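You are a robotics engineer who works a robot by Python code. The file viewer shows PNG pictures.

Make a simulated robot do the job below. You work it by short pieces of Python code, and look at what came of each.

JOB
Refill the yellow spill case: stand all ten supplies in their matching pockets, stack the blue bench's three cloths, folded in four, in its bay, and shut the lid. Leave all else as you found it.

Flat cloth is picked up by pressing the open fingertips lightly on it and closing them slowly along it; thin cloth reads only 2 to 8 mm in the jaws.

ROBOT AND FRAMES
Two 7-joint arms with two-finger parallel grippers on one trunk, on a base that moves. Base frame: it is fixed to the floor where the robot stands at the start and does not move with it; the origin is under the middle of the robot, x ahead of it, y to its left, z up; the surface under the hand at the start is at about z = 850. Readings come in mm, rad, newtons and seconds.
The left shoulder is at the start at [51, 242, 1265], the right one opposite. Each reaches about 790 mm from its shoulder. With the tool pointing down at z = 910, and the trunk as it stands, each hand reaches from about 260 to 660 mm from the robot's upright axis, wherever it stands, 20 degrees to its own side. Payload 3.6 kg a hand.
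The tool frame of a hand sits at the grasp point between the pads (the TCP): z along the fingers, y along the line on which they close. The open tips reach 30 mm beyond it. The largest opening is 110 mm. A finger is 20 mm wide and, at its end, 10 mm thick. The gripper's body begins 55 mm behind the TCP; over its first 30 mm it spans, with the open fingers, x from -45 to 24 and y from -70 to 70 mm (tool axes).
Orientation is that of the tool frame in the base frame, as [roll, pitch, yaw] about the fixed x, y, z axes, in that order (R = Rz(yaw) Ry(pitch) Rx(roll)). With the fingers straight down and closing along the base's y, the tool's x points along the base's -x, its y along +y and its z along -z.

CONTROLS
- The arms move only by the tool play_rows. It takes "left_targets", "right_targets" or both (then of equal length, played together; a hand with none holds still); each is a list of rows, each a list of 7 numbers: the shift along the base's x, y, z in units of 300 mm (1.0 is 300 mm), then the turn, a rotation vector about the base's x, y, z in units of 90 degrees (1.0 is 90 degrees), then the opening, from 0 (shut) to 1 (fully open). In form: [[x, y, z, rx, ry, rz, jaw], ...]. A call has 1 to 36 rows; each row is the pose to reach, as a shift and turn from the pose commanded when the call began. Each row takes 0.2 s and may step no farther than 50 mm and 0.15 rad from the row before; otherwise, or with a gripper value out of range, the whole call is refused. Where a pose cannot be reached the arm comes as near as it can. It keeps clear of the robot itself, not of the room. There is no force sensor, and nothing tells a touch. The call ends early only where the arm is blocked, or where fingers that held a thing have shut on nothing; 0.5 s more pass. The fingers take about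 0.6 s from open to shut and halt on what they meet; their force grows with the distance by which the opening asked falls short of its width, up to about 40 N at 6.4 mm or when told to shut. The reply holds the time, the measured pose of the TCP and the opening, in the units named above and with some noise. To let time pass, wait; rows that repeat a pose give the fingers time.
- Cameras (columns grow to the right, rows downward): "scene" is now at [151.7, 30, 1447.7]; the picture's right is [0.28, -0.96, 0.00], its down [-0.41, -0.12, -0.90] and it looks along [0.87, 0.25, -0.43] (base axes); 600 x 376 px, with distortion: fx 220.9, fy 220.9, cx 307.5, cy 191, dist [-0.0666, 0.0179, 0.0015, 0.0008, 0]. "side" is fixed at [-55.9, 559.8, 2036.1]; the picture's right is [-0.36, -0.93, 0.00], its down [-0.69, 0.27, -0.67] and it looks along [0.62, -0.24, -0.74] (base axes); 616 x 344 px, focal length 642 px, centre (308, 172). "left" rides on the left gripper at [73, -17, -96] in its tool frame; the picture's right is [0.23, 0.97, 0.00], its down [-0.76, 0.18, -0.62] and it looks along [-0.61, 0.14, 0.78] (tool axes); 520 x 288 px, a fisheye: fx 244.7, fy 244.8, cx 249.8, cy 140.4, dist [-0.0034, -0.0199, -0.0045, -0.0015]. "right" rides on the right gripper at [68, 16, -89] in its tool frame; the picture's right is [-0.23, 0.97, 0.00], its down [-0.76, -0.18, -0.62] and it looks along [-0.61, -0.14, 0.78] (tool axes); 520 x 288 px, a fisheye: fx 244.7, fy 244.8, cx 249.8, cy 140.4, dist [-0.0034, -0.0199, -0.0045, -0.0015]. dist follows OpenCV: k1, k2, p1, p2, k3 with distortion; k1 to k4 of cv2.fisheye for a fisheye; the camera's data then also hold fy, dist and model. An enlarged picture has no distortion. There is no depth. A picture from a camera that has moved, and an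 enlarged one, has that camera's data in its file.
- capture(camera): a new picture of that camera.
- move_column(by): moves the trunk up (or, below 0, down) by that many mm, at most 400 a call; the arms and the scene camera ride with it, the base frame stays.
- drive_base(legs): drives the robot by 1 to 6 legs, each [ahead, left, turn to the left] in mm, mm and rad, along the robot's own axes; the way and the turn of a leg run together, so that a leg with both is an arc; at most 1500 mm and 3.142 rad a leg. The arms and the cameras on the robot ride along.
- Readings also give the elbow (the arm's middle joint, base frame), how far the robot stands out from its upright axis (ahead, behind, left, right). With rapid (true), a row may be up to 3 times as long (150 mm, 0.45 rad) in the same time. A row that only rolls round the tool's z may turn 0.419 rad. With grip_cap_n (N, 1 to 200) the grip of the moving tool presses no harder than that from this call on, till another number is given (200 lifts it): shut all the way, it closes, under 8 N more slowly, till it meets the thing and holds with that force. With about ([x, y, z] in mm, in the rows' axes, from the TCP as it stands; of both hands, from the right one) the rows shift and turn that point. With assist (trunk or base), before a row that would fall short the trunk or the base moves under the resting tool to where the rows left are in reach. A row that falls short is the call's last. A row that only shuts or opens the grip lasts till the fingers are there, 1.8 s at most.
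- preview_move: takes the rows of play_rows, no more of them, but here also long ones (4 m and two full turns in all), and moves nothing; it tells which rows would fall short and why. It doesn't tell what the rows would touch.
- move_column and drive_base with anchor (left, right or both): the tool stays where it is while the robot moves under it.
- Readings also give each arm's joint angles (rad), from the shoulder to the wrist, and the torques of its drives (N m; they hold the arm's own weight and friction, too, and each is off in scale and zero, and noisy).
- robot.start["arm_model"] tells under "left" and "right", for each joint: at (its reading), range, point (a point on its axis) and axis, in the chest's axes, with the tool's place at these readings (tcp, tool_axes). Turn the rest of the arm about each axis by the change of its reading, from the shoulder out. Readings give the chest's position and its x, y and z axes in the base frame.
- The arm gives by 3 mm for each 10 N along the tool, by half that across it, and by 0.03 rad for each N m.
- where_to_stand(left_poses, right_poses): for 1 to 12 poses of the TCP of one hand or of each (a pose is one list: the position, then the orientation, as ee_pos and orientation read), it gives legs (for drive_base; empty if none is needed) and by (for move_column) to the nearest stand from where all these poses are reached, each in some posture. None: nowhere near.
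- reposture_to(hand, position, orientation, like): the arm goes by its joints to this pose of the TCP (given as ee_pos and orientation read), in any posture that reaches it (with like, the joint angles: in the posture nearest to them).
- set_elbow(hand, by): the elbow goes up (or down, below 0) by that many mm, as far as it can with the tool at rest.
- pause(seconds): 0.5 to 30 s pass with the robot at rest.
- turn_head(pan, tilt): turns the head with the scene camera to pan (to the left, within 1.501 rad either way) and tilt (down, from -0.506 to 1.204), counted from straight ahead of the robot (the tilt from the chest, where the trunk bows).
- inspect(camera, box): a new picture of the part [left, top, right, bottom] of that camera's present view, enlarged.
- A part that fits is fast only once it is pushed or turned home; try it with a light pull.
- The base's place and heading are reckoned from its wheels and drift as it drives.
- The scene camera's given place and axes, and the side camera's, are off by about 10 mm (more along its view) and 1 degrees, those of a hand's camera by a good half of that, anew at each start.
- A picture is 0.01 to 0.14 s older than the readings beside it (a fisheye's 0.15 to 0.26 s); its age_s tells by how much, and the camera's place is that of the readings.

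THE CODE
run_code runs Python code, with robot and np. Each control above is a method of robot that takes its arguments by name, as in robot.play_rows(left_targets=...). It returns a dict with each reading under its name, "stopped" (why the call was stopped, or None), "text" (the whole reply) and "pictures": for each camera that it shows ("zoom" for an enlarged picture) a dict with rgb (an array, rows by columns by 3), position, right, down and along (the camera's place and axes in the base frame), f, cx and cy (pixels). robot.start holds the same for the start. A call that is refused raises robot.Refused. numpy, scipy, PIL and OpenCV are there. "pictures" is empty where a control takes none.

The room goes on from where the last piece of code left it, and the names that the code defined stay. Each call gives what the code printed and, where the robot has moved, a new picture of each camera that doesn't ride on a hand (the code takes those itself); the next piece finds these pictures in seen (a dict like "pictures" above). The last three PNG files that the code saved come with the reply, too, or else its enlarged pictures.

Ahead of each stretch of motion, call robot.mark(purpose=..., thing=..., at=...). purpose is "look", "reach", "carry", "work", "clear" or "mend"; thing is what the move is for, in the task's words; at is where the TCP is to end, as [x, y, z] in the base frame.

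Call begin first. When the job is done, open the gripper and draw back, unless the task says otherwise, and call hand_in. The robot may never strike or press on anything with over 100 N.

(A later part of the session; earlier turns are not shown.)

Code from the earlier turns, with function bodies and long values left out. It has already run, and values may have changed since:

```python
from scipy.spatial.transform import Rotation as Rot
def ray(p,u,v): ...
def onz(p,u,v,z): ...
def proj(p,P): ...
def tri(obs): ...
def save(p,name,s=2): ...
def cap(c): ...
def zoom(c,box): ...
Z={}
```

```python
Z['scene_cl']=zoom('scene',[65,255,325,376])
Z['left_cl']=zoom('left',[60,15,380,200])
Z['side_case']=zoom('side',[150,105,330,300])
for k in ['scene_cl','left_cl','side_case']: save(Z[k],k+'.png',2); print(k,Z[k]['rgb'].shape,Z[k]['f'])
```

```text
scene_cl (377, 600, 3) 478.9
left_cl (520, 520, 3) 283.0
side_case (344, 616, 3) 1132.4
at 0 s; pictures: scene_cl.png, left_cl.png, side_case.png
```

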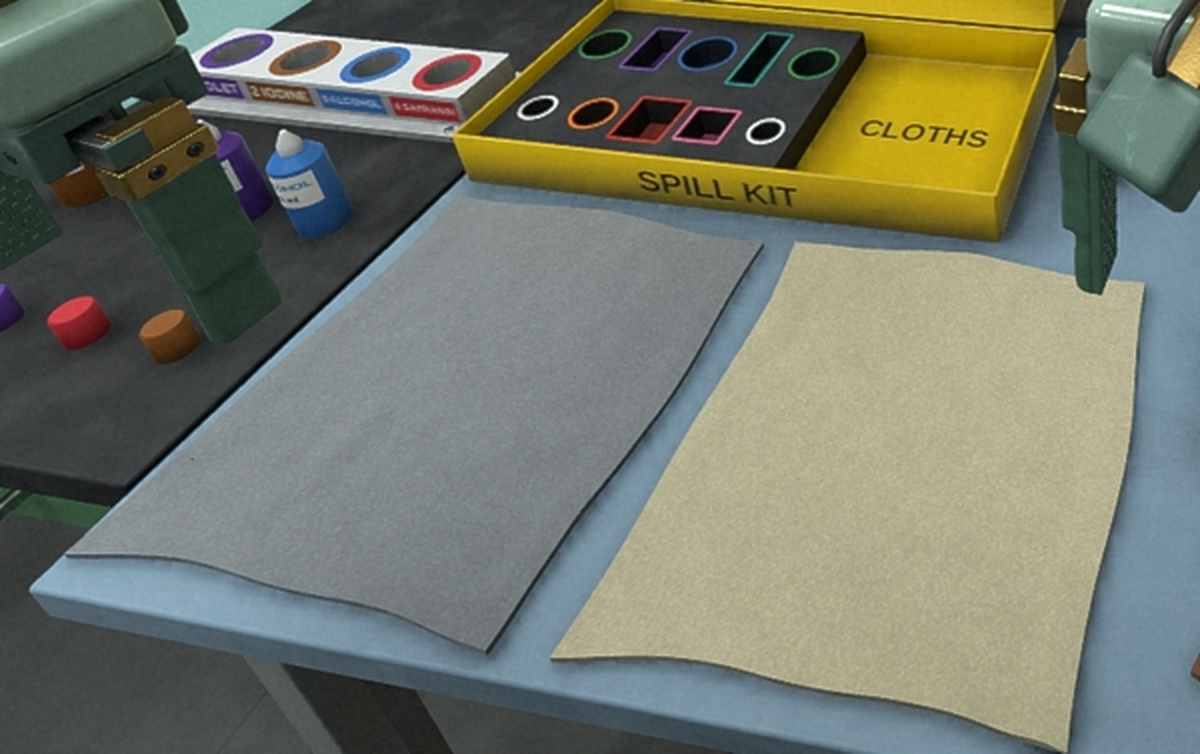

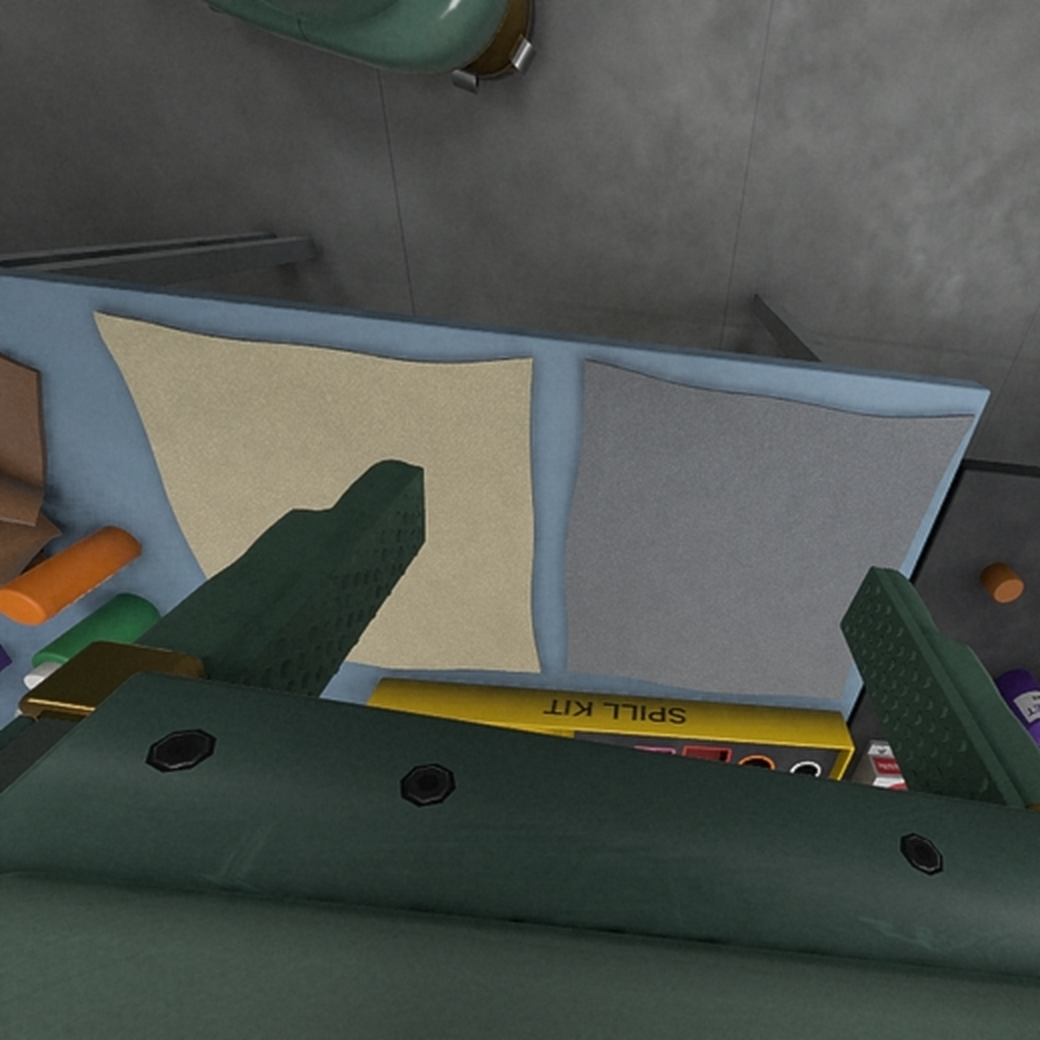

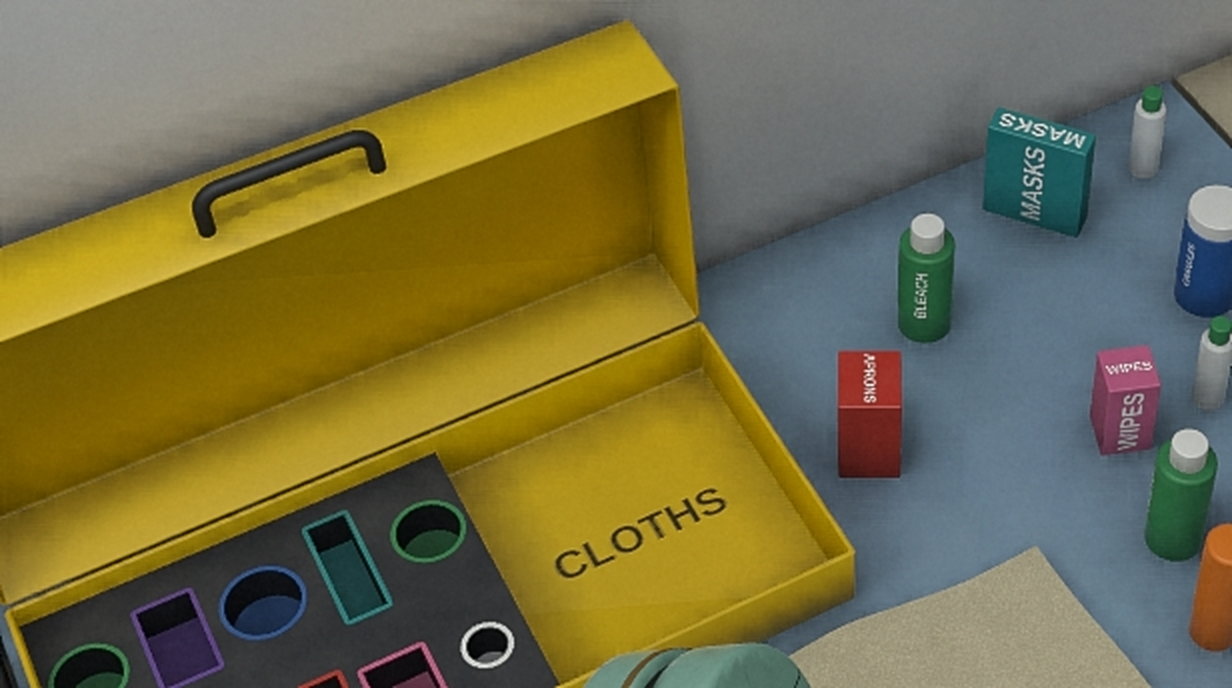

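```python
from scipy.optimize import least_squares
OBS=[]  # (cam, pic, name,u,v)
def add(cam,pic,d,s=2):
    for n,(u,v) in d.items(): OBS.append((cam,pic,n,u/s,v/s))
add('side',Z['side_pock'],dict(puBL=(370,310),puBR=(469,268),puFR=(524,398),puFL=(424,443),teBL=(650,174),teBR=(724,141),teFR=(800,298),teFL=(726,331),
 reBL=(585,460),reBR=(713,404),reFR=(765,520),reFL=(637,579),piBL=(741,404),piBR=(850,357),piFR=(893,446),piFL=(784,495),
 gL=(302,416),bl=(586,294),gR=(858,176),wL=(380,623),og=(529,556),wR=(954,363),foamBR=(870,48),cBL=(165,304)))
add('scene',Z['scene_pock'],dict(puBL=(529,258),puBR=(614,263),puFR=(524,360),puFL=(438,353),teBL=(791,268),teBR=(857,273),teFR=(765,398),teFL=(692,392),
 reBL=(496,422),reBR=(614,431),reFR=(531,533),reFL=(409,522),piBL=(628,446),piBR=(734,454),piFR=(676,535),piFL=(565,524),
 gL=(407,297),bl=(651,320),gR=(904,344),wL=(247,448),og=(379,462),wR=(789,505),foamBR=(1022,268),cBL=(419,182),cFL=(46,513),cFLb=(85,622)))
add('right',Z['right_pock'],dict(gL=(888,502),bl=(823,516),gR=(765,529),wL=(917,462),og=(880,471),wR=(777,496),cFL=(974,429),beNL=(777,271),beNR=(565,362),grNR=(812,252),grFR=(753,456),beFL=(738,456)))
add('right',Z['right_sup'],dict(beFR=(677,446),brF=(173,541),orT=(498,412),b2T=(500,579),w2T=(356,725),wiT_FL=(547,657),wiT_FR=(467,656),wiT_BL=(541,711),wiT_BR=(462,710),
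  glT_FL=(201,743),glT_FR=(77,752),glT_BL=(217,773),glT_BR=(99,793),glB_FL=(209,593),glB_FR=(103,616),apB_FR=(808,562),apT_FR=(864,676)))
add('scene',Z['scene_sup'],dict(beFR=(211,346),brF=(748,467),orT=(349,427),b2T=(404,272),wiT_FL=(395,192),wiT_FR=(466,211),glT_FR=(899,268),glT_BR=(887,215),glB_FR=(863,416)))
add('side',Z['side_sup2'],dict(beFR=(281,493),brF=(773,322),orT=(585,491),b2T=(521,334),w2T=(569,150),wiT_FL=(392,251),wiT_FR=(475,242),wiT_BL=(378,189),wiT_BR=(458,181),
  glT_FL=(743,134),glT_FR=(857,92),glT_BL=(707,85),glT_BR=(820,44),glB_FL=(712,265),glB_FR=(822,223)))
add('side',Z['side_sup3'],dict(apB_FR=(430,613),apT_FR=(431,461)))
add('side',Z['side_case'],dict(cBR=(700,322),cFR=(855,551),cFRb=(855,594),lidFR=(678,87),lidTR=(628,20),hL=(207,233),hR=(378,169)))
add('scene',Z['scene_case'],dict(cBR=(965,403),cFR=(890,613),cFRb=(892,671),lidFR=(955,139),lidTR=(975,103),hL=(578,104),hR=(711,110),lidFL=(332,105)))
add('scene',Z['scene_cl'],dict(beNL=(552,658),beNR=(1070,752),beFL=(795,242),grFR=(764,243),grNR=(487,651),grNL=(66,554),grFL=(455,197),tNL=(30,590)))
add('left',Z['left_cl'],dict(beNR=(93,311),beNL=(533,358),beFL=(540,673),grNR=(585,360),grNL=(974,415),grFR=(567,673),grFL=(841,698),tNL=(990,391),cFL=(854,749),cFRb=(381,679),cFLb=(843,714),orT=(22,605),wL=(805,771)))
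CAMS=['side','scene','left','right']
CAL={c:np.zeros(6) for c in CAMS}
def corr(p,cam,d=None):
    d=CAL[cam] if d is None else d
    R=np.stack([p['right'],p['down'],p['along']],1)
    U,_,Vt=np.linalg.svd(R); R=U@Vt
    R2=R@Rot.from_rotvec(d[3:]).as_matrix()
    q=dict(p); q['position']=np.array(p['position'])+R@d[:3]; q['right'],q['down'],q['along']=R2[:,0],R2[:,1],R2[:,2]
    return q
def BA(OBS,zfix={},fixed={},extra=None,verbose=True):
    from collections import Counter
    cnt=Counter(o[2] for o in OBS)
    names=[n for n in cnt if (cnt[n]>=2 or n in zfix or n in fixed)]
    obs=[o for o in OBS if o[2] in names]
    X0=[]
    for n in names:
        oo=[(o[1],o[3],o[4]) for o in obs if o[2]==n]
        X0.append(fixed[n][0] if n in fixed else (tri(oo)[0] if len(oo)>1 else onz(*oo[0],zfix[n][0])))
    idx={n:i for i,n in enumerate(names)}
    # normalised coords
    pre=[]
    for c,p,n,u,v in obs:
        o,d=ray(p,u,v); R=np.stack([p['right'],p['down'],p['along']],1); U,_,Vt=np.linalg.svd(R); Ro=U@Vt
        dc=np.linalg.solve(R,d); dc/=np.linalg.norm(dc)
        sig=max(0.8/p['f']*dc[2],0.0005)
        pre.append((CAMS.index(c),o,Ro,dc,idx[n],sig))
    ci=np.array([a[0] for a in pre]);O=np.array([a[1] for a in pre]);RR=np.array([a[2] for a in pre]);DC=np.array([a[3] for a in pre]);PI=np.array([a[4] for a in pre]);SG=np.array([a[5] for a in pre])
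    pri=np.array([[7,7,12,.012,.012,.012],[7,7,12,.012,.012,.012],[4,4,6,.008,.008,.008],[4,4,6,.008,.008,.008]])
    def res(x,det=False):
        D=x[:24].reshape(4,6); X=x[24:].reshape(-1,3)
        Q=np.einsum('nji,nj->ni',RR,X[PI]-O)-D[ci,:3]
        Rd=Rot.from_rotvec(D[:,3:]).as_matrix()[ci]
        Q=np.einsum('nji,nj->ni',Rd,Q); dist=np.linalg.norm(Q,axis=1)
        e=Q/dist[:,None]-DC
        if det: return np.linalg.norm(e,axis=1)*dist
        r=[(e/SG[:,None]).ravel(),(D/pri).ravel()]
        r.append([(X[idx[n],2]-z)/s for n,(z,s) in zfix.items() if n in idx])
        for n,(P,s) in fixed.items():
            if n in idx: r.append((X[idx[n]]-P)/s)
        if extra: r.append(extra({n:X[i] for n,i in idx.items()}))
        return np.concatenate(r)
    x0=np.concatenate([np.array([CAL[c] for c in CAMS]).ravel(),np.array(X0).ravel()])
    s=least_squares(res,x0,loss='soft_l1',f_scale=2,x_scale='jac')
    D=s.x[:24].reshape(4,6);X=s.x[24:].reshape(-1,3)
    e=res(s.x,True)
    if verbose:
        for c,d in zip(CAMS,D): print(c,d[:3],np.degrees(d[3:]).round(2).tolist())
        print('rms mm',np.sqrt((e**2).mean()),[(o[0],o[2],round(x,1)) for o,x in zip(obs,e) if x>2])
    return {c:d for c,d in zip(CAMS,D)},{n:X[i] for n,i in idx.items()}
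flat=['beNL','beNR','beFL','beFR','grNR','grNL','grFR','grFL','brF']
pk=['puBL','puBR','puFR','puFL','teBL','teBR','teFR','teFL','reBL','reBR','reFR','reFL','piBL','piBR','piFR','piFL','gL','bl','gR','wL','og','wR']
def extra(P):
    r=[]
    for g,s in ((flat,1.),(pk,.7),(['cBL','cBR','cFL','cFR'],1.),(['cFLb','cFRb','glB_FL','glB_FR','apB_FR','tNL'],1.5)):
        z=np.array([P[n][2] for n in g if n in P]); r+=list((z-z.mean())/s)
    return r
cal,PT=BA(OBS,zfix={'tNL':(850,5)},extra=extra)
for n,v in PT.items(): print(n,v)
```

```text
side [1.2 2.2 0.3] [0.03, -0.09, 0.13]
scene [-1.5  4.5 25.8] [-0.13, 0.04, 0.3]
left [1.  3.2 4.5] [0.14, 0.51, -0.11]
right [ -3.4  -0.5 -13.8] [0.49, -0.07, -0.03]
rms mm 1.2607527511231482 [('right', 'bl', np.float64(2.2)), ('right', 'gR', np.float64(2.9)), ('right', 'cFL', np.float64(2.2)), ('right', 'beNR', np.float64(3.0)), ('right', 'beFL', np.float64(11.9))]
puBL [792.5 695.1 880.2]
puBR [798.  658.1 880.4]
puFR [735.2 649.8 880.3]
puFL [730.3 686.  879.9]
teBL [815.4 586.8 880. ]
teBR [819.5 558.  880.3]
teFR [741.2 547.1 879.8]
teFL [736.8 575.7 879.9]
reBL [702.  634.4 880.2]
reBR [708.3 587.5 880.6]
reFR [655.6 580.5 880.1]
reFL [649.3 626.7 879.7]
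piBL [703.9 578.  880.2]
piBR [709.5 537.  880.5]
piFR [668.4 531.3 880. ]
piFL [662.7 572.1 880.2]
gL [757.1 724.7 879.9]
bl [770.9 619.9 879.9]
gR [784.8 514.5 880. ]
wL [664.9 712.3 880. ]
og [671.8 660.  880. ]
wR [692.7 502.4 880.1]
foamBR [841.8 495.5 880. ]
cBL [810.6 761.9 894.7]
cFL [605.7 733.7 894.7]
cFLb [603.  731.4 848.8]
beNL [347.  395.  852.8]
beNR [384.2 127.2 853.3]
grNR [339.8 428.8 853.4]
grFR [610.4 452.4 853.2]
beFL [616.2 428.5 853.6]
beFR [654.4 162.  853.3]
brF [657.3 -64.5 853.2]
orT [560.4  86.6 941.6]
b2T [630.3  77.9 947. ]
w2T [723.    5.8 922.1]
wiT_FL [708.9  91.8 912. ]
wiT_FR [699.3  59.4 915.4]
wiT_BL [735.8  85.7 918.3]
wiT_BR [729.6  52.3 916.1]
glT_FL [686.8 -51.  950.6]
glT_FR [ 697.9 -111.8  935.8]
glT_BL [723.1 -56.  937.1]
glT_BR [ 725.4 -110.5  937. ]
glB_FL [695.8 -58.  849.1]
glB_FR [ 698.8 -113.   849.1]
apB_FR [737.4 219.9 849.4]
apT_FR [738.  220.2 922.5]
cBR [871.7 307.8 894.6]
cFR [665.5 279.6 894.8]
cFRb [664.1 280.3 850.1]
lidFR [ 875.7  308.3 1105.1]
lidTR [ 943.4  317.8 1103.7]
hL [ 860.8  588.2 1105.7]
hR [ 872.6  488.5 1107.3]
grNL [311.2 694.2 853.6]
grFL [581.  719.9 853.4]
tNL [294.9 697.3 849. ]
at 0 s; pictures: none, as the robot has not moved
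```

```python
CAL.update(cal)
def sp(k,U,V,z,cam=None):
    cam=cam or k.split('_')[0]
    return onz(corr(Z[k],cam),U/2,V/2,z)
def height_from(k,base_xy,U,V):
    o,d=ray(corr(Z[k],k.split('_')[0]),U/2,V/2)
    t=np.dot(np.array(base_xy[:2])-o[:2],d[:2])/np.dot(d[:2],d[:2]); P=o+t*d
    return P, np.linalg.norm(P[:2]-base_xy[:2])
TZ=850
# boxes: bottom corners and the top corners above them
for nm,k,prs,oth in [('masks','side_sup1',[((486,360),(497,170)),((705,424),(724,234))],[(522,124),(746,188)]),
   ('aprons','side_sup3',[((296,613),(295,461)),((430,613),(431,461))],[(295,340),(431,340)]),
   ('wipes','side_sup3',[((864,566),(882,428)),((974,554),(994,415)),((840,482),(857,340))],[(968,328)]),
   ('gloves','side_sup2',[((712,265),(743,134)),((822,223),(857,92)),((677,217),(707,85))],[(820,44)])]:
    hs=[]
    for b,t in prs:
        B=sp(k,*b,TZ); T,e=height_from(k,B,*t); hs.append(T[2]); print(nm,B,T,round(e,1))
    h=np.mean(hs)
    print('  top',[sp(k,*t,h) for b,t in prs],[sp(k,*t,h) for t in oth])
# cylinders: front-most bottom point, width px, top centre
for nm,k,bf,w,tc,wt in [('b1','side_sup1',(353,664),122,(360,395),76),('w1','side_sup1',(853,289),69,(877,92),46),('gran','side_sup1',(993,605),141,(1030,354),142),
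   ('w2','side_sup2',(550,282),52,(569,150),34),('b2','side_sup2',(495,517),92,(521,334),58),('or','side_sup2',(556,657),74,(585,491),80)]:
    p=corr(Z[k],'side'); F=sp(k,*bf,TZ); dep=(F-p['position'])@p['along']; dia=w/2*dep/p['f']
    dv=F[:2]-p['position'][:2]; dv/=np.linalg.norm(dv); C=F.copy(); C[:2]+=dv*dia/2
    T,e=height_from(k,C,*tc); dep=(T-p['position'])@p['along']
    print(nm,C,'dia',round(dia,1),'top',T,round(e,1),'topdia',round(wt/2*dep/p['f'],1))
def Rt(yaw,tilt=0):
    # tool down, closing along base y at yaw 0; tilt>0: fingers point forward (deg)
    return Rot.from_euler('z',yaw,degrees=True)*Rot.from_euler('y',-tilt,degrees=True)*Rot.from_euler('y',180,degrees=True)
def pose(P,R): return [float(x) for x in P]+[float(x) for x in R.as_euler('xyz')]
print(Rt(0,30).as_matrix().round(2).tolist())
ps=[pose((757,725,960),Rt(30,30)),pose((764,672,960),Rt(8,30)),pose((895,-25,930),Rt(-25,30)),pose((885,65,930),Rt(-40,30)),pose((560,87,940),Rt(0,30))]
for h in ('left_poses','right_poses'):
    r=robot.where_to_stand(**{h:ps}); print(h,r['text'])
```

```text
masks [932.1  77.3 850. ] [932.1  77.3 933.5] 0.0
masks [882.8  25.5 850. ] [882.9  25.7 933.6] 0.2
  top [array([932. ,  77.3, 933.6]), array([883. ,  25.7, 933.6])] [array([947.2,  62.5, 933.6]), array([897.8,  11.4, 933.6])]
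aprons [751.2 257.2 850. ] [751.1 256.9 923.4] 0.3
aprons [736.6 220.2 850. ] [736.9 220.7 923.3] 0.6
  top [array([751.1, 256.9, 923.4]), array([736.8, 220.7, 923.4])] [array([792.8, 240.8, 923.4]), array([778.2, 203.9, 923.4])]
wipes [705.   92.8 850. ] [705.   92.8 916.6] 0.0
wipes [696.9  60.2 850. ] [697.2  60.6 916.9] 0.5
wipes [736.3  85.9 850. ] [736.3  85.9 918. ] 0.0
  top [array([704.6,  93. , 917.2]), array([697. ,  60.8, 917.2]), array([736.9,  85.6, 917.2])] [array([729. ,  53.2, 917.2])]
gloves [695.2 -57.4 850. ] [695.2 -57.3 936.1] 0.0
gloves [ 698.  -112.4  850. ] [ 698.1 -112.2  935.8] 0.2
gloves [723.7 -56.2 850. ] [723.5 -56.4 936.5] 0.3
  top [array([695.2, -57.3, 936.1]), array([ 697.9, -112. ,  936.1]), array([723.8, -56.6, 936.1])] [array([ 726.5, -111.3,  936.1])]
b1 [850.8 155.4 850. ] dia 36.0 top [851.  155.8 947.9] 0.4 topdia 21.5
w1 [926.8 -47.9 850. ] dia 21.7 top [927.2 -47.4 925.8] 0.6 topdia 14.0
gran [802.7 -35.2 850. ] dia 42.0 top [803.7 -33.7 937.4] 1.8 topdia 40.9
w2 [721.2   4.4 850. ] dia 22.0 top [722.4   6.1 923.6] 2.1 topdia 13.9
b2 [629.6  75.4 850. ] dia 36.8 top [631.   77.5 946.8] 2.5 topdia 22.2
or [559.1  84.6 850. ] dia 28.7 top [560.5  86.4 941.8] 2.3 topdia 29.7
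[[-0.87, 0.0, 0.5], [0.0, 1.0, 0.0], [-0.5, 0.0, -0.87]]
left_poses legs: [[225.0, 225.0, 0.0], [0.0, 0.0, -1.047]]
by: 0.0
right_poses legs: [[225.0, 375.0, 0.0], [0.0, 0.0, 1.047]]
by: 0.0
at 0 s; pictures: scene, side
```

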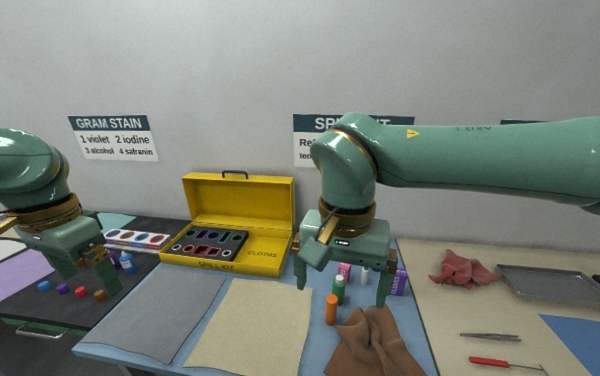

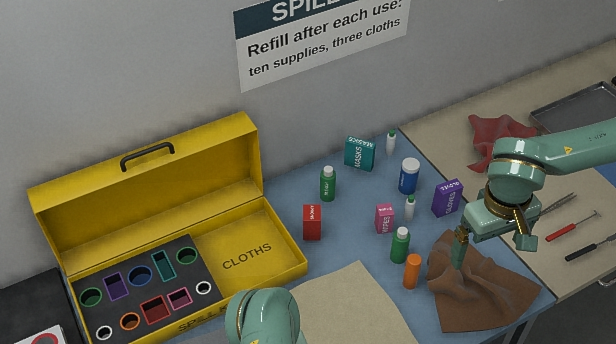

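```python
AM=robot.start['arm_model']
ST=dict(robot.start)
def upd(r):
    global ST
    for k in r:
        if k not in ('pictures',): ST[k]=r[k]
    return r
def cur(h): return np.array(ST[h+'_ee_pos'],float), Rot.from_euler('xyz',ST[h+'_orientation'])
def fk(h,q,pts=False):
    m=AM[h]; R=np.eye(3); t=np.zeros(3); P=[];A=[]
    for i in range(7):
        a=np.array(m['axis'][i]); a=a/np.linalg.norm(a); p=np.array(m['point'][i])
        P.append(R@p+t); A.append(R@a)
        th=q[i]-m['at'][i]; K=np.array([[0,-a[2],a[1]],[a[2],0,-a[0]],[-a[1],a[0],0]])
        Ri=np.eye(3)+np.sin(th)*K+(1-np.cos(th))*K@K
        t=R@(p-Ri@p)+t; R=R@Ri
    T=R@np.array(m['tcp'])+t; Rr=R@np.array(m['tool_axes']).T
    return (T,Rr,np.array(P),np.array(A)) if pts else (T,Rr)
def chest(): return np.array(ST['chest position']),np.array(ST['chest axes']).T
cp,cR=chest()
for h in ('left','right'):
    T,R=fk(h,ST[h+'_joint angles']); print(h,cR@T+cp,ST[h+'_ee_pos'],Rot.from_matrix(cR@R).as_euler('xyz').round(3).tolist())
def row(h,P,R,jaw):
    p0,R0=cur(h)
    return list((np.array(P)-p0)/300)+list((R*R0.inv()).as_rotvec()/(np.pi/2))+[jaw]
for x in (620,680,740,800,860,920,1000):
    r=robot.preview_move(right_targets=[row('right',(x,-242,930),Rt(0,15),1)]); print(x,r['text'])
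Z['l_wide']=zoom('left',[0,0,520,288]); save(Z['l_wide'],'lw.png',2)
Z['l_w2']=zoom('left',[20,0,330,60]); save(Z['l_w2'],'lw2.png',2)
```

```text
left [ 313.5  473.6 1164.6] [313.6, 473.9, 1163.6] [-3.134, 0.007, -3.141]
right [ 407.8   61.1 1181.2] [407.9, 61.3, 1180.3] [-3.138, 0.008, -3.138]
620 every row is in reach
680 right hand would fall short: row 1 (row 1: joint 7 at its end (1 is at the shoulder); short by 24.0 mm and 0.017 rad; another posture of the arm reaches the last pose; with assist the robot looks for a place from which the rows are in reach)
740 right hand would fall short: row 1 (row 1: joint 7 at its end (1 is at the shoulder); short by 116.0 mm and 0.07 rad; the last pose is in reach with the trunk moved by -250.0 mm; with assist the robot looks for a place from which the rows are in reach)
800 right hand would fall short: row 1 (row 1: joint 7 at its end (1 is at the shoulder); short by 200.0 mm and 0.087 rad; the last pose is in reach with the trunk moved by -350.0 mm; with assist the robot looks for a place from which the rows are in reach)
860 right hand would fall short: row 1 (row 1: joint 7 at its end (1 is at the shoulder); short by 278.0 mm and 0.122 rad; no clear posture reaches the last pose from here; it does with the base 200.0 mm ahead and 0.0 to the left and the trunk moved by -150.0; with assist the robot looks for a place from which the rows are in reach)
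920 right hand would fall short: row 1 (row 1: joint 7 at its end (1 is at the shoulder); short by 351.0 mm and 0.14 rad; no clear posture reaches the last pose from here; it does with the base 200.0 mm ahead and 0.0 to the left and the trunk moved by -300.0; with assist the robot looks for a place from which the rows are in reach)
1000 right hand would fall short: row 1 (row 1: joint 7 at its end (1 is at the shoulder); short by 441.0 mm and 0.157 rad; no clear posture reaches the last pose from here; it does with the base 300.0 mm ahead and 0.0 to the left and the trunk moved by -150.0; with assist the robot looks for a place from which the rows are in reach)
at 0 s; pictures: scene, side, lw.png, lw2.png
```

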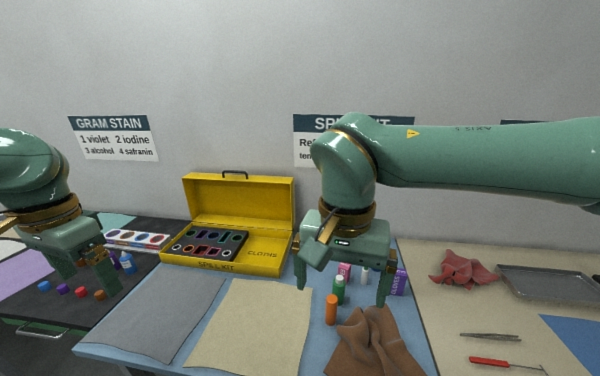

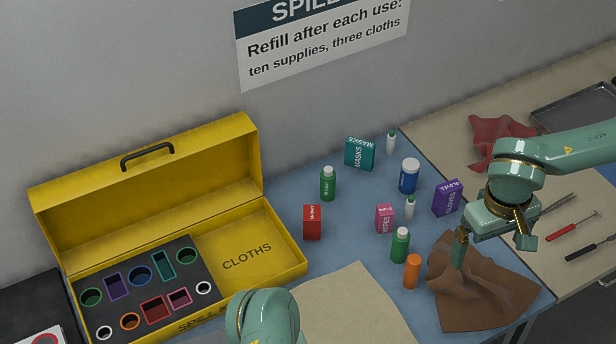

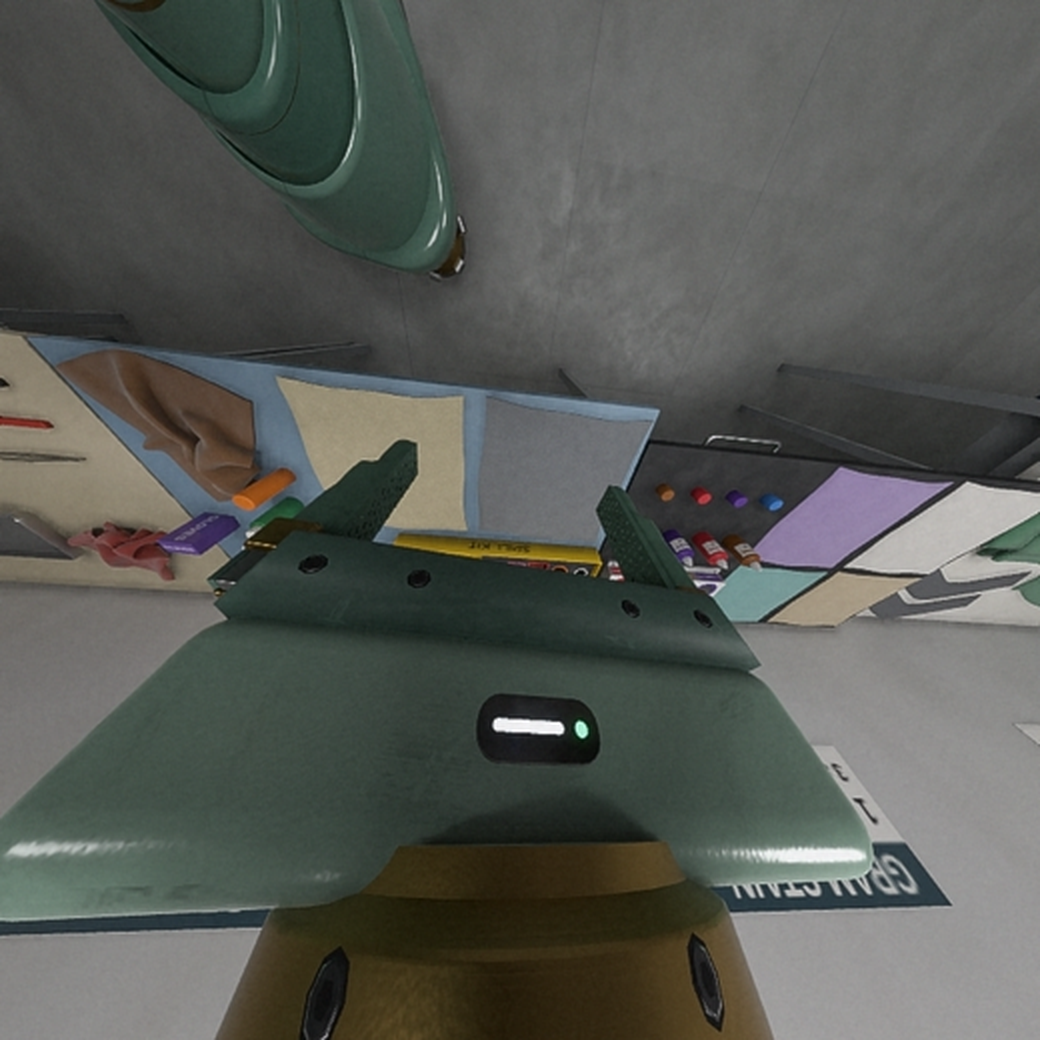

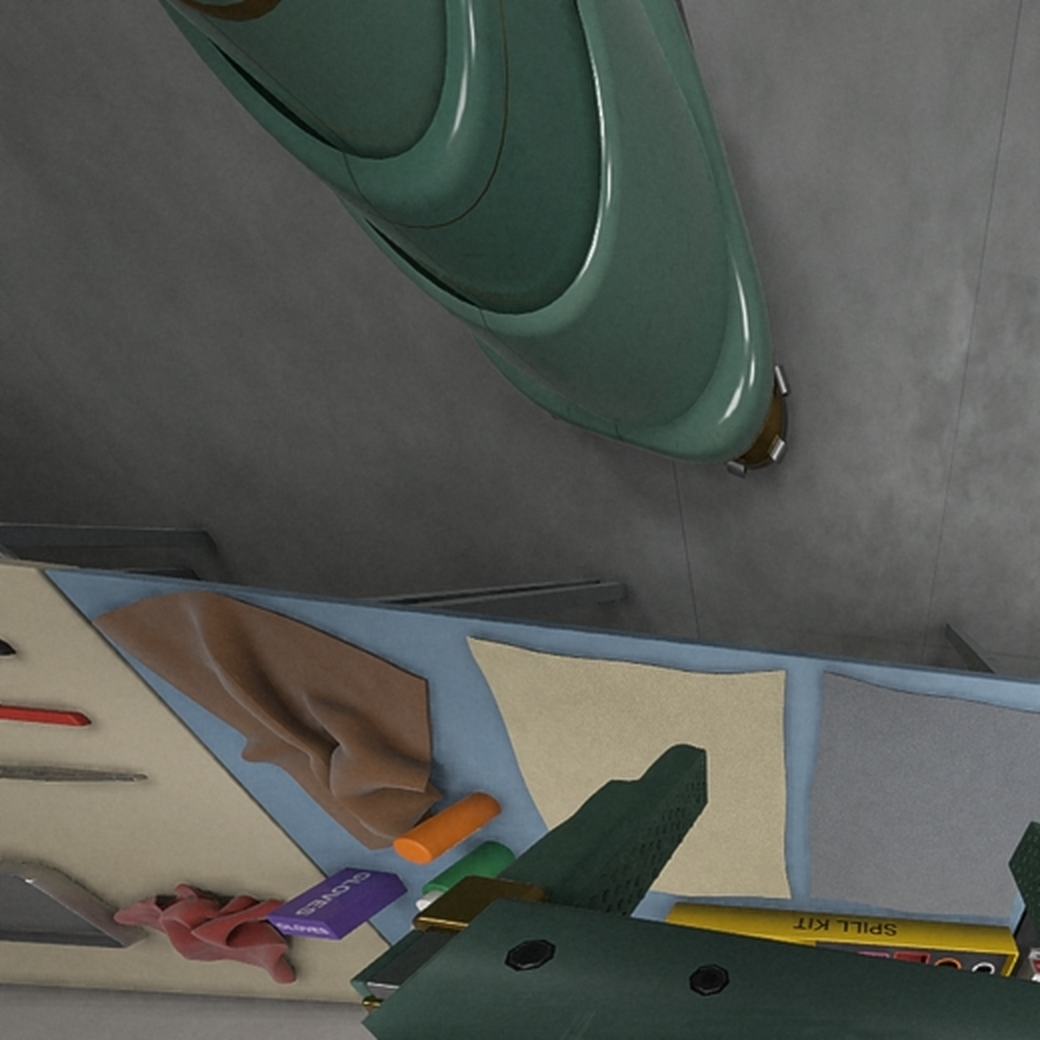

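```python
for nm,uv in [('legR',(625,597)),('legR2',(598,582)),('legL',(947,625)),('wheel',(770,465)),('wheel',(790,400))]:
    print(nm,sp('l_w2',*uv,0,'left'), sp('l_w2',*uv,50,'left'))
for uv in [(680,462),(560,420),(772,380)]: print('skirt',sp('l_w2',*uv,100,'left'),sp('l_w2',*uv,150,'left'))
print('table NR',sp('l_w2',48,570,850,'left'), sp('right_pock',387,430,850), 'far R',sp('side_sup1',912,67,850), sp('side_sup1',0,433,850))
# trunk silhouettes: distance of rays from the upright axis
def axd(k,U,V,cam):
    o,d=ray(corr(Z[k],cam),U/2,V/2); t=-(o[:2]@d[:2])/(d[:2]@d[:2]); P=o+t*d; return P,np.linalg.norm(P[:2])
for uv in [(160,0),(250,110),(340,205),(410,275),(480,345),(680,0),(720,130),(772,360),(447,40),(505,60),(607,150)]: print(uv,axd('l_w2',*uv,'left'))
for uv in [(332,80),(352,150),(385,215),(400,262),(512,10),(530,110),(556,200)]: print(uv,axd('right_pock',*uv,'right'))
print(sp('right_pock',420,288,30),sp('right_pock',558,240,30),sp('right_pock',673,292,0),sp('right_pock',475,380,0))
```

```text
legR [ 485.6 -152.1    0. ] [ 476.1 -127.7   50. ]
legR2 [ 468.8 -213.1    0. ] [ 459.9 -186.3   50. ]
legL [351.  660.2   0. ] [346.8 652.3  50. ]
wheel [160.  188.1   0. ] [163.4 198.9  50. ]
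wheel [ 56.1 220.8   0. ] [ 63.7 230.3  50. ]
skirt [204.7  35.  100. ] [206.5  53.4 150. ]
skirt [ 199.5 -184.4  100. ] [ 201.5 -156.5  150. ]
skirt [ 54.6 205.3 100. ] [ 62.9 216.3 150. ]
table NR [ 413.2 -183.7  850. ] [ 416.6 -184.6  850. ] far R [1000.8 -104.7  850. ] [958.9 228.2 850. ]
(160, 0) (array([ 94.5, -29.2, 730. ]), np.float64(98.91092391249795))
(250, 110) (array([114.4, -30.6, 694.7]), np.float64(118.44628696809524))
(340, 205) (array([133.3, -30.5, 643.7]), np.float64(136.76261521454416))
(410, 275) (array([150.9, -29.2, 589.7]), np.float64(153.71895379909932))
(480, 345) (array([175.3, -25.4, 519. ]), np.float64(177.13639255703754))
(680, 0) (array([-128. ,  158.5,  381.7]), np.float64(203.7474148183325))
(720, 130) (array([-125.1,  149.1,  220. ]), np.float64(194.65989472321084))
(772, 360) (array([ -81.9,   68.5, -509.3]), np.float64(106.72346703864895))
(447, 40) (array([ -6.1,   3.4, 514.2]), np.float64(7.014352769592125))
(505, 60) (array([-28.7,  17.8, 455.1]), np.float64(33.77144817872851))
(607, 150) (array([-51.5,  36.1, 297.2]), np.float64(62.932454332164966))
(332, 80) (array([ 57.3, -92.9, 731.1]), np.float64(109.12790779816939))
(352, 150) (array([  88.5, -113.2,  691.4]), np.float64(143.69255754602162))
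(385, 215) (array([ 124.7, -126.7,  604.6]), np.float64(177.77420805511127))
(400, 262) (array([ 183.4, -130.6,  605.5]), np.float64(225.19706054885475))
(512, 10) (array([ 24.6, 132.5, 643.4]), np.float64(134.80199669817068))
(530, 110) (array([ 43.7, 156. , 498.7]), np.float64(161.97860813796422))
(556, 200) (array([127.2, 203. , 390.3]), np.float64(239.59825243823485))
[ 135.9 -268.8   30. ] [131.8 250.   30. ] [358.9 668.8   0. ] [ 471.9 -174.5    0. ]
at 0 s; pictures: none, as the robot has not moved
```

```python
import time
YAW=7.7
ea=np.array([np.cos(np.radians(YAW)),np.sin(np.radians(YAW)),0]); eb=np.array([-ea[1],ea[0],0]); O_t=np.array([295,697,0.])
def ab(P): d=np.array([P[0],P[1],0.])-O_t; return np.array([d@ea,d@eb])
def AB(a,b,z=0): return O_t+a*ea+b*eb+np.array([0,0,z])
RNG=np.array(AM['left']['range'])
def ik(h,P,R,q0,cp,cR,it=60,wn=0.15):
    Pt=cR.T@(np.array(P)-cp); Rt_=cR.T@R.as_matrix(); q=np.array(q0,float); mid=RNG.mean(1); half=(RNG[:,1]-RNG[:,0])/2
    for k in range(it):
        T,Rr,PP,A=fk(h,q,True)
        e=np.r_[(Pt-T)/300,Rot.from_matrix(Rt_@Rr.T).as_rotvec()]
        J=np.r_[np.cross(A,T-PP).T/300,A.T]
        Ji=J.T@np.linalg.inv(J@J.T+1e-3*np.eye(6))
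        u=(q-mid)/half; g=-u**3*(wn if k<it-12 else 0)
        dq=Ji@e+(np.eye(7)-np.linalg.pinv(J)@J)@g
        m=np.abs(dq).max()
        if m>0.35: dq*=0.35/m
        q=np.clip(q+dq,RNG[:,0]+.01,RNG[:,1]-.01)
        if m<2e-3 and np.linalg.norm(e)<2e-3: break
    T,Rr,PP,A=fk(h,q,True)
    err=np.linalg.norm(Pt-T)+300*np.linalg.norm(Rot.from_matrix(Rt_@Rr.T).as_rotvec())
    return q,err,(cR@PP.T).T+cp
def chest_at(x,y,hd,dz=0,pitch=0.086):
    Rz=Rot.from_euler('z',hd,degrees=True).as_matrix(); Ry=Rot.from_euler('y',pitch).as_matrix()
    return np.array([x,y,902.6+dz])+Rz@Ry@np.array([0,0,365.]),Rz@Ry
SUP=dict(masks=((915,44.3),933.6,46.5),gloves=((710.9,-84.3),936.1,-87.2),aprons=((764.7,230.5),923.4,-21.6),wipes=((717,73),917,-13.),
 b1=((851,155.6),947.5,None),b2=((630.3,77),947.2,None),w1=((927,-47.6),925,None),w2=((722.4,5.6),924,None),gran=((803.3,-34.3),937.4,None),orange=((560.3,86.3),941.7,None))
for k,v in SUP.items(): print(k,ab(v[0]))
tasks=[((757,725,1000),7.7),((757,725,950),7.7),((665,712,940),7.7),((693,502,940),7.7),((785,514,1000),7.7),((765,230,930),-21.6),((560,86,940),-15),((711,-84,930),-87.2),((927,-48,930),-25),((927,-48,1020),-25),((915,44,930),46.5),((915,44,1020),46.5)]
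for h,sg in (('left',-1),('right',1)):
  for hd in (20,40,60):
    for a0 in (-170,-220):
        best=None
        for b0 in np.arange(-700,-100,50):
            B=AB(a0,b0); cp,cR=chest_at(B[0],B[1],YAW+sg*hd)
            sh=cR@np.array([19.5,-sg*242,0])+cp
            d=max(np.linalg.norm(np.array(P)-190*Rt(y,15).as_matrix()[:,2]-sh) for P,y in tasks)
            if best is None or d<best[0]: best=(round(d),b0,B[:2],sh)
        print(h,hd,a0,best)
m=AM['left']['point']; print(np.linalg.norm(np.array(m[3])-m[1]),np.linalg.norm(np.array(m[5])-m[3]),np.linalg.norm(np.array(m[5])-AM['left']['tcp']))
for q4 in (0.035,0.3,0.5,0.7,1.0):
    q=np.array(AM['left']['at']);q[3]=q4;T,R,PP,A=fk('left',q,True);print(q4,np.linalg.norm(PP[5]-PP[1]))
```

```text
masks [ 527.  -729.9]
gloves [ 307.5 -830. ]
aprons [ 403.  -525.2]
wipes [ 334.6 -674.9]
b1 [ 478.4 -611. ]
b2 [ 249.2 -659.3]
w1 [ 526.5 -822.6]
w2 [ 330.9 -742.4]
gran [ 405.7 -792.8]
orange [ 181.1 -640.7]
left 20 -170 (652, np.int64(-650), array([213.6,  30.1]), array([ 314.8,  255.7, 1264.6]))
left 20 -220 (691, np.int64(-700), array([170.8, -26.2]), array([ 271.9,  199.5, 1264.6]))
left 40 -170 (597, np.int64(-600), array([206.9,  79.6]), array([ 379.2,  257.1, 1264.6]))
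left 40 -220 (637, np.int64(-600), array([157.4,  72.9]), array([ 329.6,  250.4, 1264.6]))
left 60 -170 (575, np.int64(-550), array([200.2, 129.2]), array([ 422.8,  237. , 1264.6]))
left 60 -220 (606, np.int64(-550), array([150.7, 122.5]), array([ 373.2,  230.3, 1264.6]))
right 20 -170 (641, np.int64(-250), array([160. , 426.5]), array([ 317.5,  235.8, 1264.6]))
right 20 -220 (683, np.int64(-250), array([110.5, 419.8]), array([ 267.9,  229.1, 1264.6]))
right 40 -170 (594, np.int64(-300), array([166.7, 376.9]), array([ 379.9,  251.6, 1264.6]))
right 40 -220 (634, np.int64(-300), array([117.2, 370.2]), array([ 330.3,  244.9, 1264.6]))
right 60 -170 (578, np.int64(-400), array([180.1, 277.8]), array([ 423.3,  233. , 1264.6]))
right 60 -220 (609, np.int64(-400), array([130.6, 271.1]), array([ 373.7,  226.3, 1264.6]))
313.37731251639775 289.3986869355146 190.00357891366153
0.035 600.8749770806074
0.3 601.931031242112
0.5 595.7460771089297
0.7 583.6185244747164
1.0 554.5673373772479
at 0 s; pictures: none, as the robot has not moved
```

```python
rng=np.random.default_rng(0)
def margin(q): return np.minimum(q-RNG[:,0],RNG[:,1]-q)
def allsol(h,P,R,cp,cR,n=24):
    out=[]
    for i in range(n):
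        q0=RNG[:,0]+(RNG[:,1]-RNG[:,0])*rng.uniform(.1,.9,7)
        q,e,PP=ik(h,P,R,q0,cp,cR,it=70)
        if e<2 and not any(np.abs(q-o[0]).max()<0.5 for o in out): out.append((q,PP))
    return out
def track(h,q,poses,cp,cR,n=6):
    res=[]; P0,R0=None,None
    for P,R in poses:
        P=np.array(P,float)
        if P0 is not None:
            rv=(R*R0.inv()).as_rotvec()
            for s in np.linspace(0,1,n+1)[1:-1]:
                q,e,PP=ik(h,P0+(P-P0)*s,Rot.from_rotvec(rv*s)*R0,q,cp,cR,it=18)
        q,e,PP=ik(h,P,R,q,cp,cR,it=40); res.append((q,e,PP)); P0,R0=P,R
    return res
B=AB(-175,-400); cpA,cRA=chest_at(B[0],B[1],YAW+60); print(B)
t=time.time()
sols=allsol('right',(760,400,1020),Rt(7.7,15),cpA,cRA)
for q,PP in sols: print(q.round(2).tolist(),'elbow',PP[3],'marg',margin(q).min().round(2))
seq=[('mid',(760,400,1020),7.7),('masks',(915,44,930),46.5),('teal',(778,567,940),7.7),('gloves',(711,-84,930),-87.2),('purple',(764,672,940),7.7),('gran',(803,-34,940),-30),('b1',(851,155,940),-10),('w1',(927,-48,930),-30),('wR',(693,502,930),7.7),('gL',(757,725,950),7.7),('wL',(665,712,930),7.7),('aprons',(765,230,920),-21.6),('wipes',(717,73,920),-13),('b2',(630,77,940),0),('or',(560,86,940),7)]
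for q,PP in sols:
    print('---')
    for (n,P,y),(qq,e,PP) in zip(seq,track('right',q,[(P,Rt(y,15)) for n,P,y in seq],cpA,cRA)):
        print(n,qq.round(2).tolist(),'e',round(e,1),'elb',PP[3],'m',margin(qq).min().round(2))
print(time.time()-t)
```

```text
9 elb [ 623.1    3.7 1201.2] m 0.01
teal [-1.07, 2.41, 0.32, 1.53, -1.65, 0.79, -1.65] e 0.0 elb [ 692.4  366.9 1335.5] m 0.08
gloves [-0.33, 1.93, -1.78, 1.78, -1.58, -0.43, -0.23] e 0.0 elb [ 708.5  142.8 1342.1] m 0.64
purple [-1.14, 2.56, 0.48, 1.13, -1.4, 0.93, -1.89] e 124.6 elb [ 666.3  412.3 1330.5] m 0.01
gran [-0.16, 2.0, -1.75, 1.69, -1.58, -0.44, -1.17] e 0.0 elb [ 699.7  137.8 1365.3] m 0.57
b1 [-0.35, 2.15, -1.13, 1.82, -1.66, -0.06, -1.41] e 0.0 elb [ 702.   196.2 1393. ] m 0.42
w1 [-0.58, 1.76, -1.39, 1.02, -2.15, -0.7, -0.24] e 0.0 elb [ 715.7  136.  1286.7] m 0.58
wR [1.12, 1.23, -1.45, 1.98, -2.64, 1.64, -1.74] e 0.0 elb [ 725.1  231.5 1200.6] m 0.22
gL [1.54, 0.48, -1.9, 0.73, -2.01, 1.39, -2.16] e 0.0 elb [ 637.7  452.  1221.9] m 0.66
wL [1.58, 0.52, -1.98, 1.16, -2.12, 1.39, -1.76] e 0.0 elb [ 647.9  443.1 1231.6] m 0.59
aprons [0.49, 1.94, -1.38, 2.13, -2.4, 0.85, -1.15] e 0.0 elb [ 686.7   91.6 1344.8] m 0.38
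wipes [0.99, 2.29, -2.14, 2.17, -2.61, 0.53, -1.39] e 0.0 elb [ 591.8   -7.9 1366.9] m 0.26
b2 [1.12, 2.56, -2.32, 2.43, -2.85, 0.62, -1.67] e 3.7 elb [ 509.6  -46.9 1373.9] m 0.01
or [1.23, 2.56, -2.52, 2.5, -2.85, 0.73, -1.92] e 86.4 elb [ 500.7  -58.9 1346.2] m 0.01
---
mid [-0.14, 2.09, -0.38, 2.14, -2.01, 0.96, -1.64] e 0.0 elb [ 696.5  181.1 1399.6] m 0.37
masks [1.79, 2.15, -2.12, 1.15, -1.56, 1.1, -2.99] e 354.6 elb [ 615.9   -8.5 1230.1] m 0.01
teal [1.43, 1.08, -1.71, 1.53, -2.37, 1.46, -1.95] e 0.0 elb [ 723.7  288.4 1222.1] m 0.49
gloves [0.61, 2.13, -2.23, 1.78, -1.05, 0.18, -1.4] e 0.0 elb [ 640.3   45.4 1383.1] m 0.34
purple [-1.14, 2.56, 0.48, 1.13, -1.4, 0.93, -1.89] e 124.6 elb [ 666.3  412.3 1330.5] m 0.01
gran [-0.16, 2.0, -1.75, 1.69, -1.58, -0.44, -1.17] e 0.0 elb [ 699.7  137.8 1365.3] m 0.57
b1 [-0.35, 2.15, -1.13, 1.82, -1.66, -0.06, -1.41] e 0.0 elb [ 702.   196.2 1393. ] m 0.42
w1 [-0.58, 1.76, -1.39, 1.02, -2.15, -0.7, -0.24] e 0.0 elb [ 715.7  136.  1286.7] m 0.58
wR [1.12, 1.23, -1.45, 1.98, -2.64, 1.64, -1.74] e 0.0 elb [ 725.1  231.5 1200.6] m 0.22
gL [1.54, 0.48, -1.9, 0.73, -2.01, 1.39, -2.16] e 0.0 elb [ 637.7  452.  1221.9] m 0.66
wL [1.58, 0.52, -1.98, 1.16, -2.12, 1.39, -1.76] e 0.0 elb [ 647.9  443.1 1231.6] m 0.59
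aprons [0.49, 1.94, -1.38, 2.13, -2.4, 0.85, -1.15] e 0.0 elb [ 686.7   91.6 1344.8] m 0.38
wipes [0.99, 2.29, -2.14, 2.17, -2.61, 0.53, -1.39] e 0.0 elb [ 591.8   -7.9 1366.9] m 0.26
b2 [1.12, 2.56, -2.32, 2.43, -2.85, 0.62, -1.67] e 3.7 elb [ 509.6  -46.9 1373.9] m 0.01
or [1.23, 2.56, -2.52, 2.5, -2.85, 0.73, -1.92] e 86.4 elb [ 500.7  -58.9 1346.2] m 0.01
---
mid [0.38, 1.76, -0.63, 2.14, 1.67, -1.41, 2.05] e 0.0 elb [ 709.   124.7 1311.2] m 0.37
masks [1.93, 2.2, -2.08, 1.15, 2.05, -1.22, -0.37] e 0.0 elb [ 607.6  -10.6 1206.7] m 0.37
teal [1.08, 1.06, -1.21, 1.53, 1.54, -1.67, 2.04] e 0.0 elb [ 716.1  276.3 1177.5] m 0.96
gloves [0.66, 2.16, -2.24, 1.78, 2.05, -0.22, 1.96] e 0.0 elb [ 632.9   37.2 1383.5] m 0.32
purple [-1.14, 2.56, 0.5, 1.13, 2.22, -0.94, 1.75] e 125.7 elb [ 666.1  412.5 1330.8] m 0.01
gran [-0.07, 2.0, -1.8, 1.69, 1.3, 0.39, 1.78] e 0.0 elb [ 695.3  129.3 1369.2] m 0.56
b1 [-0.33, 2.14, -1.14, 1.82, 1.4, 0.05, 1.74] e 0.0 elb [ 701.3  192.  1393.2] m 0.43
w1 [-0.5, 1.76, -1.44, 1.02, 0.59, 0.69, 2.57] e 0.0 elb [ 714.5  132.7 1288.4] m 0.43
wR [0.61, 1.14, -0.82, 1.98, 1.48, -1.89, 2.36] e 0.0 elb [ 707.1  214.5 1144.2] m 0.53
gL [1.2, 0.42, -0.88, 0.74, 1.24, -1.78, 1.78] e 0.0 elb [ 621.3  442.9 1152.2] m 0.7
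wL [1.04, 0.46, -0.91, 1.16, 1.32, -1.99, 2.17] e 0.0 elb [ 621.   416.  1111.8] m 0.83
aprons [0.44, 1.94, -1.34, 2.13, 1.18, -0.83, 2.45] e 0.0 elb [ 688.    96.1 1347.9] m 0.38
wipes [0.95, 2.27, -2.13, 2.17, 0.76, -0.51, 2.07] e 0.0 elb [ 597.4   -2.1 1370.4] m 0.3
b2 [1.03, 2.49, -2.31, 2.43, 0.44, -0.57, 1.99] e 0.0 elb [ 532.9  -32.4 1387.2] m 0.08
or [1.05, 2.54, -2.56, 2.5, 0.04, -0.66, 2.13] e 49.1 elb [ 510.3  -41.  1387.5] m 0.01
---
mid [0.55, 1.72, -0.78, 2.14, -2.32, 1.47, -1.94] e 0.0 elb [ 709.   120.  1298.5] m 0.37
masks [1.79, 2.15, -2.12, 1.15, -1.56, 1.1, -2.99] e 354.6 elb [ 615.9   -8.5 1230.1] m 0.01
teal [1.43, 1.08, -1.71, 1.53, -2.37, 1.46, -1.95] e 0.0 elb [ 723.7  288.4 1222.1] m 0.49
gloves [0.61, 2.13, -2.23, 1.78, -1.05, 0.18, -1.4] e 0.0 elb [ 640.3   45.4 1383.1] m 0.34
purple [-1.14, 2.56, 0.48, 1.13, -1.4, 0.93, -1.89] e 124.6 elb [ 666.3  412.3 1330.5] m 0.01
gran [-0.16, 2.0, -1.75, 1.69, -1.58, -0.44, -1.17] e 0.0 elb [ 699.7  137.8 1365.3] m 0.57
b1 [-0.35, 2.15, -1.13, 1.82, -1.66, -0.06, -1.41] e 0.0 elb [ 702.   196.2 1393. ] m 0.42
w1 [-0.58, 1.76, -1.39, 1.02, -2.15, -0.7, -0.24] e 0.0 elb [ 715.7  136.  1286.7] m 0.58
wR [1.12, 1.23, -1.45, 1.98, -2.64, 1.64, -1.74] e 0.0 elb [ 725.1  231.5 1200.6] m 0.22
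gL [1.54, 0.48, -1.9, 0.73, -2.01, 1.39, -2.16] e 0.0 elb [ 637.7  452.  1221.9] m 0.66
wL [1.58, 0.52, -1.98, 1.16, -2.12, 1.39, -1.76] e 0.0 elb [ 647.9  443.1 1231.6] m 0.59
aprons [0.49, 1.94, -1.38, 2.13, -2.4, 0.85, -1.15] e 0.0 elb [ 686.7   91.6 1344.8] m 0.38
wipes [0.99, 2.29, -2.14, 2.17, -2.61, 0.53, -1.39] e 0.0 elb [ 591.8   -7.9 1366.9] m 0.26
b2 [1.12, 2.56, -2.32, 2.43, -2.85, 0.62, -1.67] e 3.7 elb [ 509.6  -46.9 1373.9] m 0.01
or [1.23, 2.56, -2.52, 2.5, -2.85, 0.73, -1.92] e 86.4 elb [ 500.7  -58.9 1346.2] m 0.01
---
mid [-0.45, 1.3, 0.48, 2.14, 1.72, -1.96, 2.11] e 0.0 elb [ 695.1  104.6 1192. ] m 0.37
masks [-0.45, 0.75, 1.39, 1.15, 1.49, -1.94, -0.24] e 0.0 elb [ 596.2   49.8 1082.4] m 0.71
teal [0.74, 0.92, -0.66, 1.53, 1.44, -1.95, 2.01] e 0.0 elb [ 691.3  273.5 1116.5] m 0.92
gloves [-0.42, 1.92, -1.72, 1.78, 1.37, 0.48, 2.68] e 0.0 elb [ 712.   149.7 1336.5] m 0.33
purple [-1.14, 2.56, 0.5, 1.13, 2.22, -0.94, 1.75] e 125.7 elb [ 666.1  412.5 1330.8] m 0.01
gran [-0.07, 2.0, -1.8, 1.69, 1.3, 0.39, 1.78] e 0.0 elb [ 695.3  129.3 1369.2] m 0.56
b1 [-0.33, 2.14, -1.14, 1.82, 1.4, 0.05, 1.74] e 0.0 elb [ 701.3  192.  1393.2] m 0.43
w1 [-0.5, 1.76, -1.44, 1.02, 0.59, 0.69, 2.57] e 0.0 elb [ 714.5  132.7 1288.4] m 0.43
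wR [0.61, 1.14, -0.82, 1.98, 1.48, -1.89, 2.36] e 0.0 elb [ 707.1  214.5 1144.2] m 0.53
gL [1.2, 0.42, -0.88, 0.74, 1.24, -1.78, 1.78] e 0.0 elb [ 621.3  442.9 1152.2] m 0.7
wL [1.04, 0.46, -0.91, 1.16, 1.32, -1.99, 2.17] e 0.0 elb [ 621.   416.  1111.8] m 0.83
aprons [0.44, 1.94, -1.34, 2.13, 1.18, -0.83, 2.45] e 0.0 elb [ 688.    96.1 1347.9] m 0.38
wipes [0.95, 2.27, -2.13, 2.17, 0.76, -0.51, 2.07] e 0.0 elb [ 597.4   -2.1 1370.4] m 0.3
b2 [1.03, 2.49, -2.31, 2.43, 0.44, -0.57, 1.99] e 0.0 elb [ 532.9  -32.4 1387.2] m 0.08
or [1.05, 2.54, -2.56, 2.5, 0.04, -0.66, 2.13] e 49.1 elb [ 510.3  -41.  1387.5] m 0.01
---
mid [1.35, -0.34, 1.5, 2.14, -0.56, -1.82, -0.15] e 0.0 elb [ 457.5  529.7 1174.1] m 0.06
masks [0.95, 0.94, 2.08, 1.15, -0.31, -1.9, -1.24] e 0.0 elb [ 709.   238.6 1147.7] m 0.49
teal [1.29, -0.38, 1.51, 1.53, -0.79, -1.45, 0.3] e 0.0 elb [ 443.9  526.  1158.5] m 0.02
gloves [1.12, 0.96, 2.25, 1.78, -0.79, -1.37, 0.2] e 0.0 elb [ 715.7  249.6 1167.2] m 0.31
purple [1.33, -0.31, 1.45, 1.09, -0.96, -1.4, 0.69] e 0.0 elb [ 465.   527.2 1169.5] m 0.09
gran [1.08, 0.85, 2.13, 1.69, -0.48, -1.64, -0.49] e 0.0 elb [ 706.6  274.  1149. ] m 0.43
b1 [1.36, 0.43, 1.93, 1.82, -0.58, -1.52, -0.57] e 0.0 elb [ 660.1  410.4 1175. ] m 0.64
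w1 [0.88, 1.04, 2.19, 1.02, -0.67, -1.45, -0.11] e 0.0 elb [ 711.5  204.7 1157.5] m 0.38
wR [1.86, -0.39, 2.35, 1.98, -1.06, -0.74, -0.44] e 13.9 elb [ 437.8  542.7 1303.7] m 0.01
gL [1.36, -0.2, 1.38, 0.74, -1.0, -1.44, 0.97] e 0.0 elb [ 500.   522.4 1178.8] m 0.2
wL [0.94, -0.35, 0.65, 1.16, -0.26, -1.86, 1.23] e 0.0 elb [ 426.1  489.  1085.1] m 0.05
aprons [0.71, -0.08, 1.53, 2.13, 0.12, -2.14, 0.48] e 0.0 elb [ 491.4  400.8 1010.8] m 0.32
wipes [0.96, 0.38, 2.13, 2.17, 0.03, -2.04, -0.55] e 0.0 elb [ 624.9  368.6 1072.4] m 0.35
b2 [1.43, 0.78, 2.28, 2.43, -0.25, -1.82, -1.6] e 0.0 elb [ 710.5  324.7 1198.9] m 0.09
or [1.99, 1.23, 2.06, 2.5, -0.37, -1.58, -2.44] e 42.7 elb [ 728.9  192.8 1278.7] m 0.01
2.0046472549438477
at 0 s; pictures: none, as the robot has not moved
```

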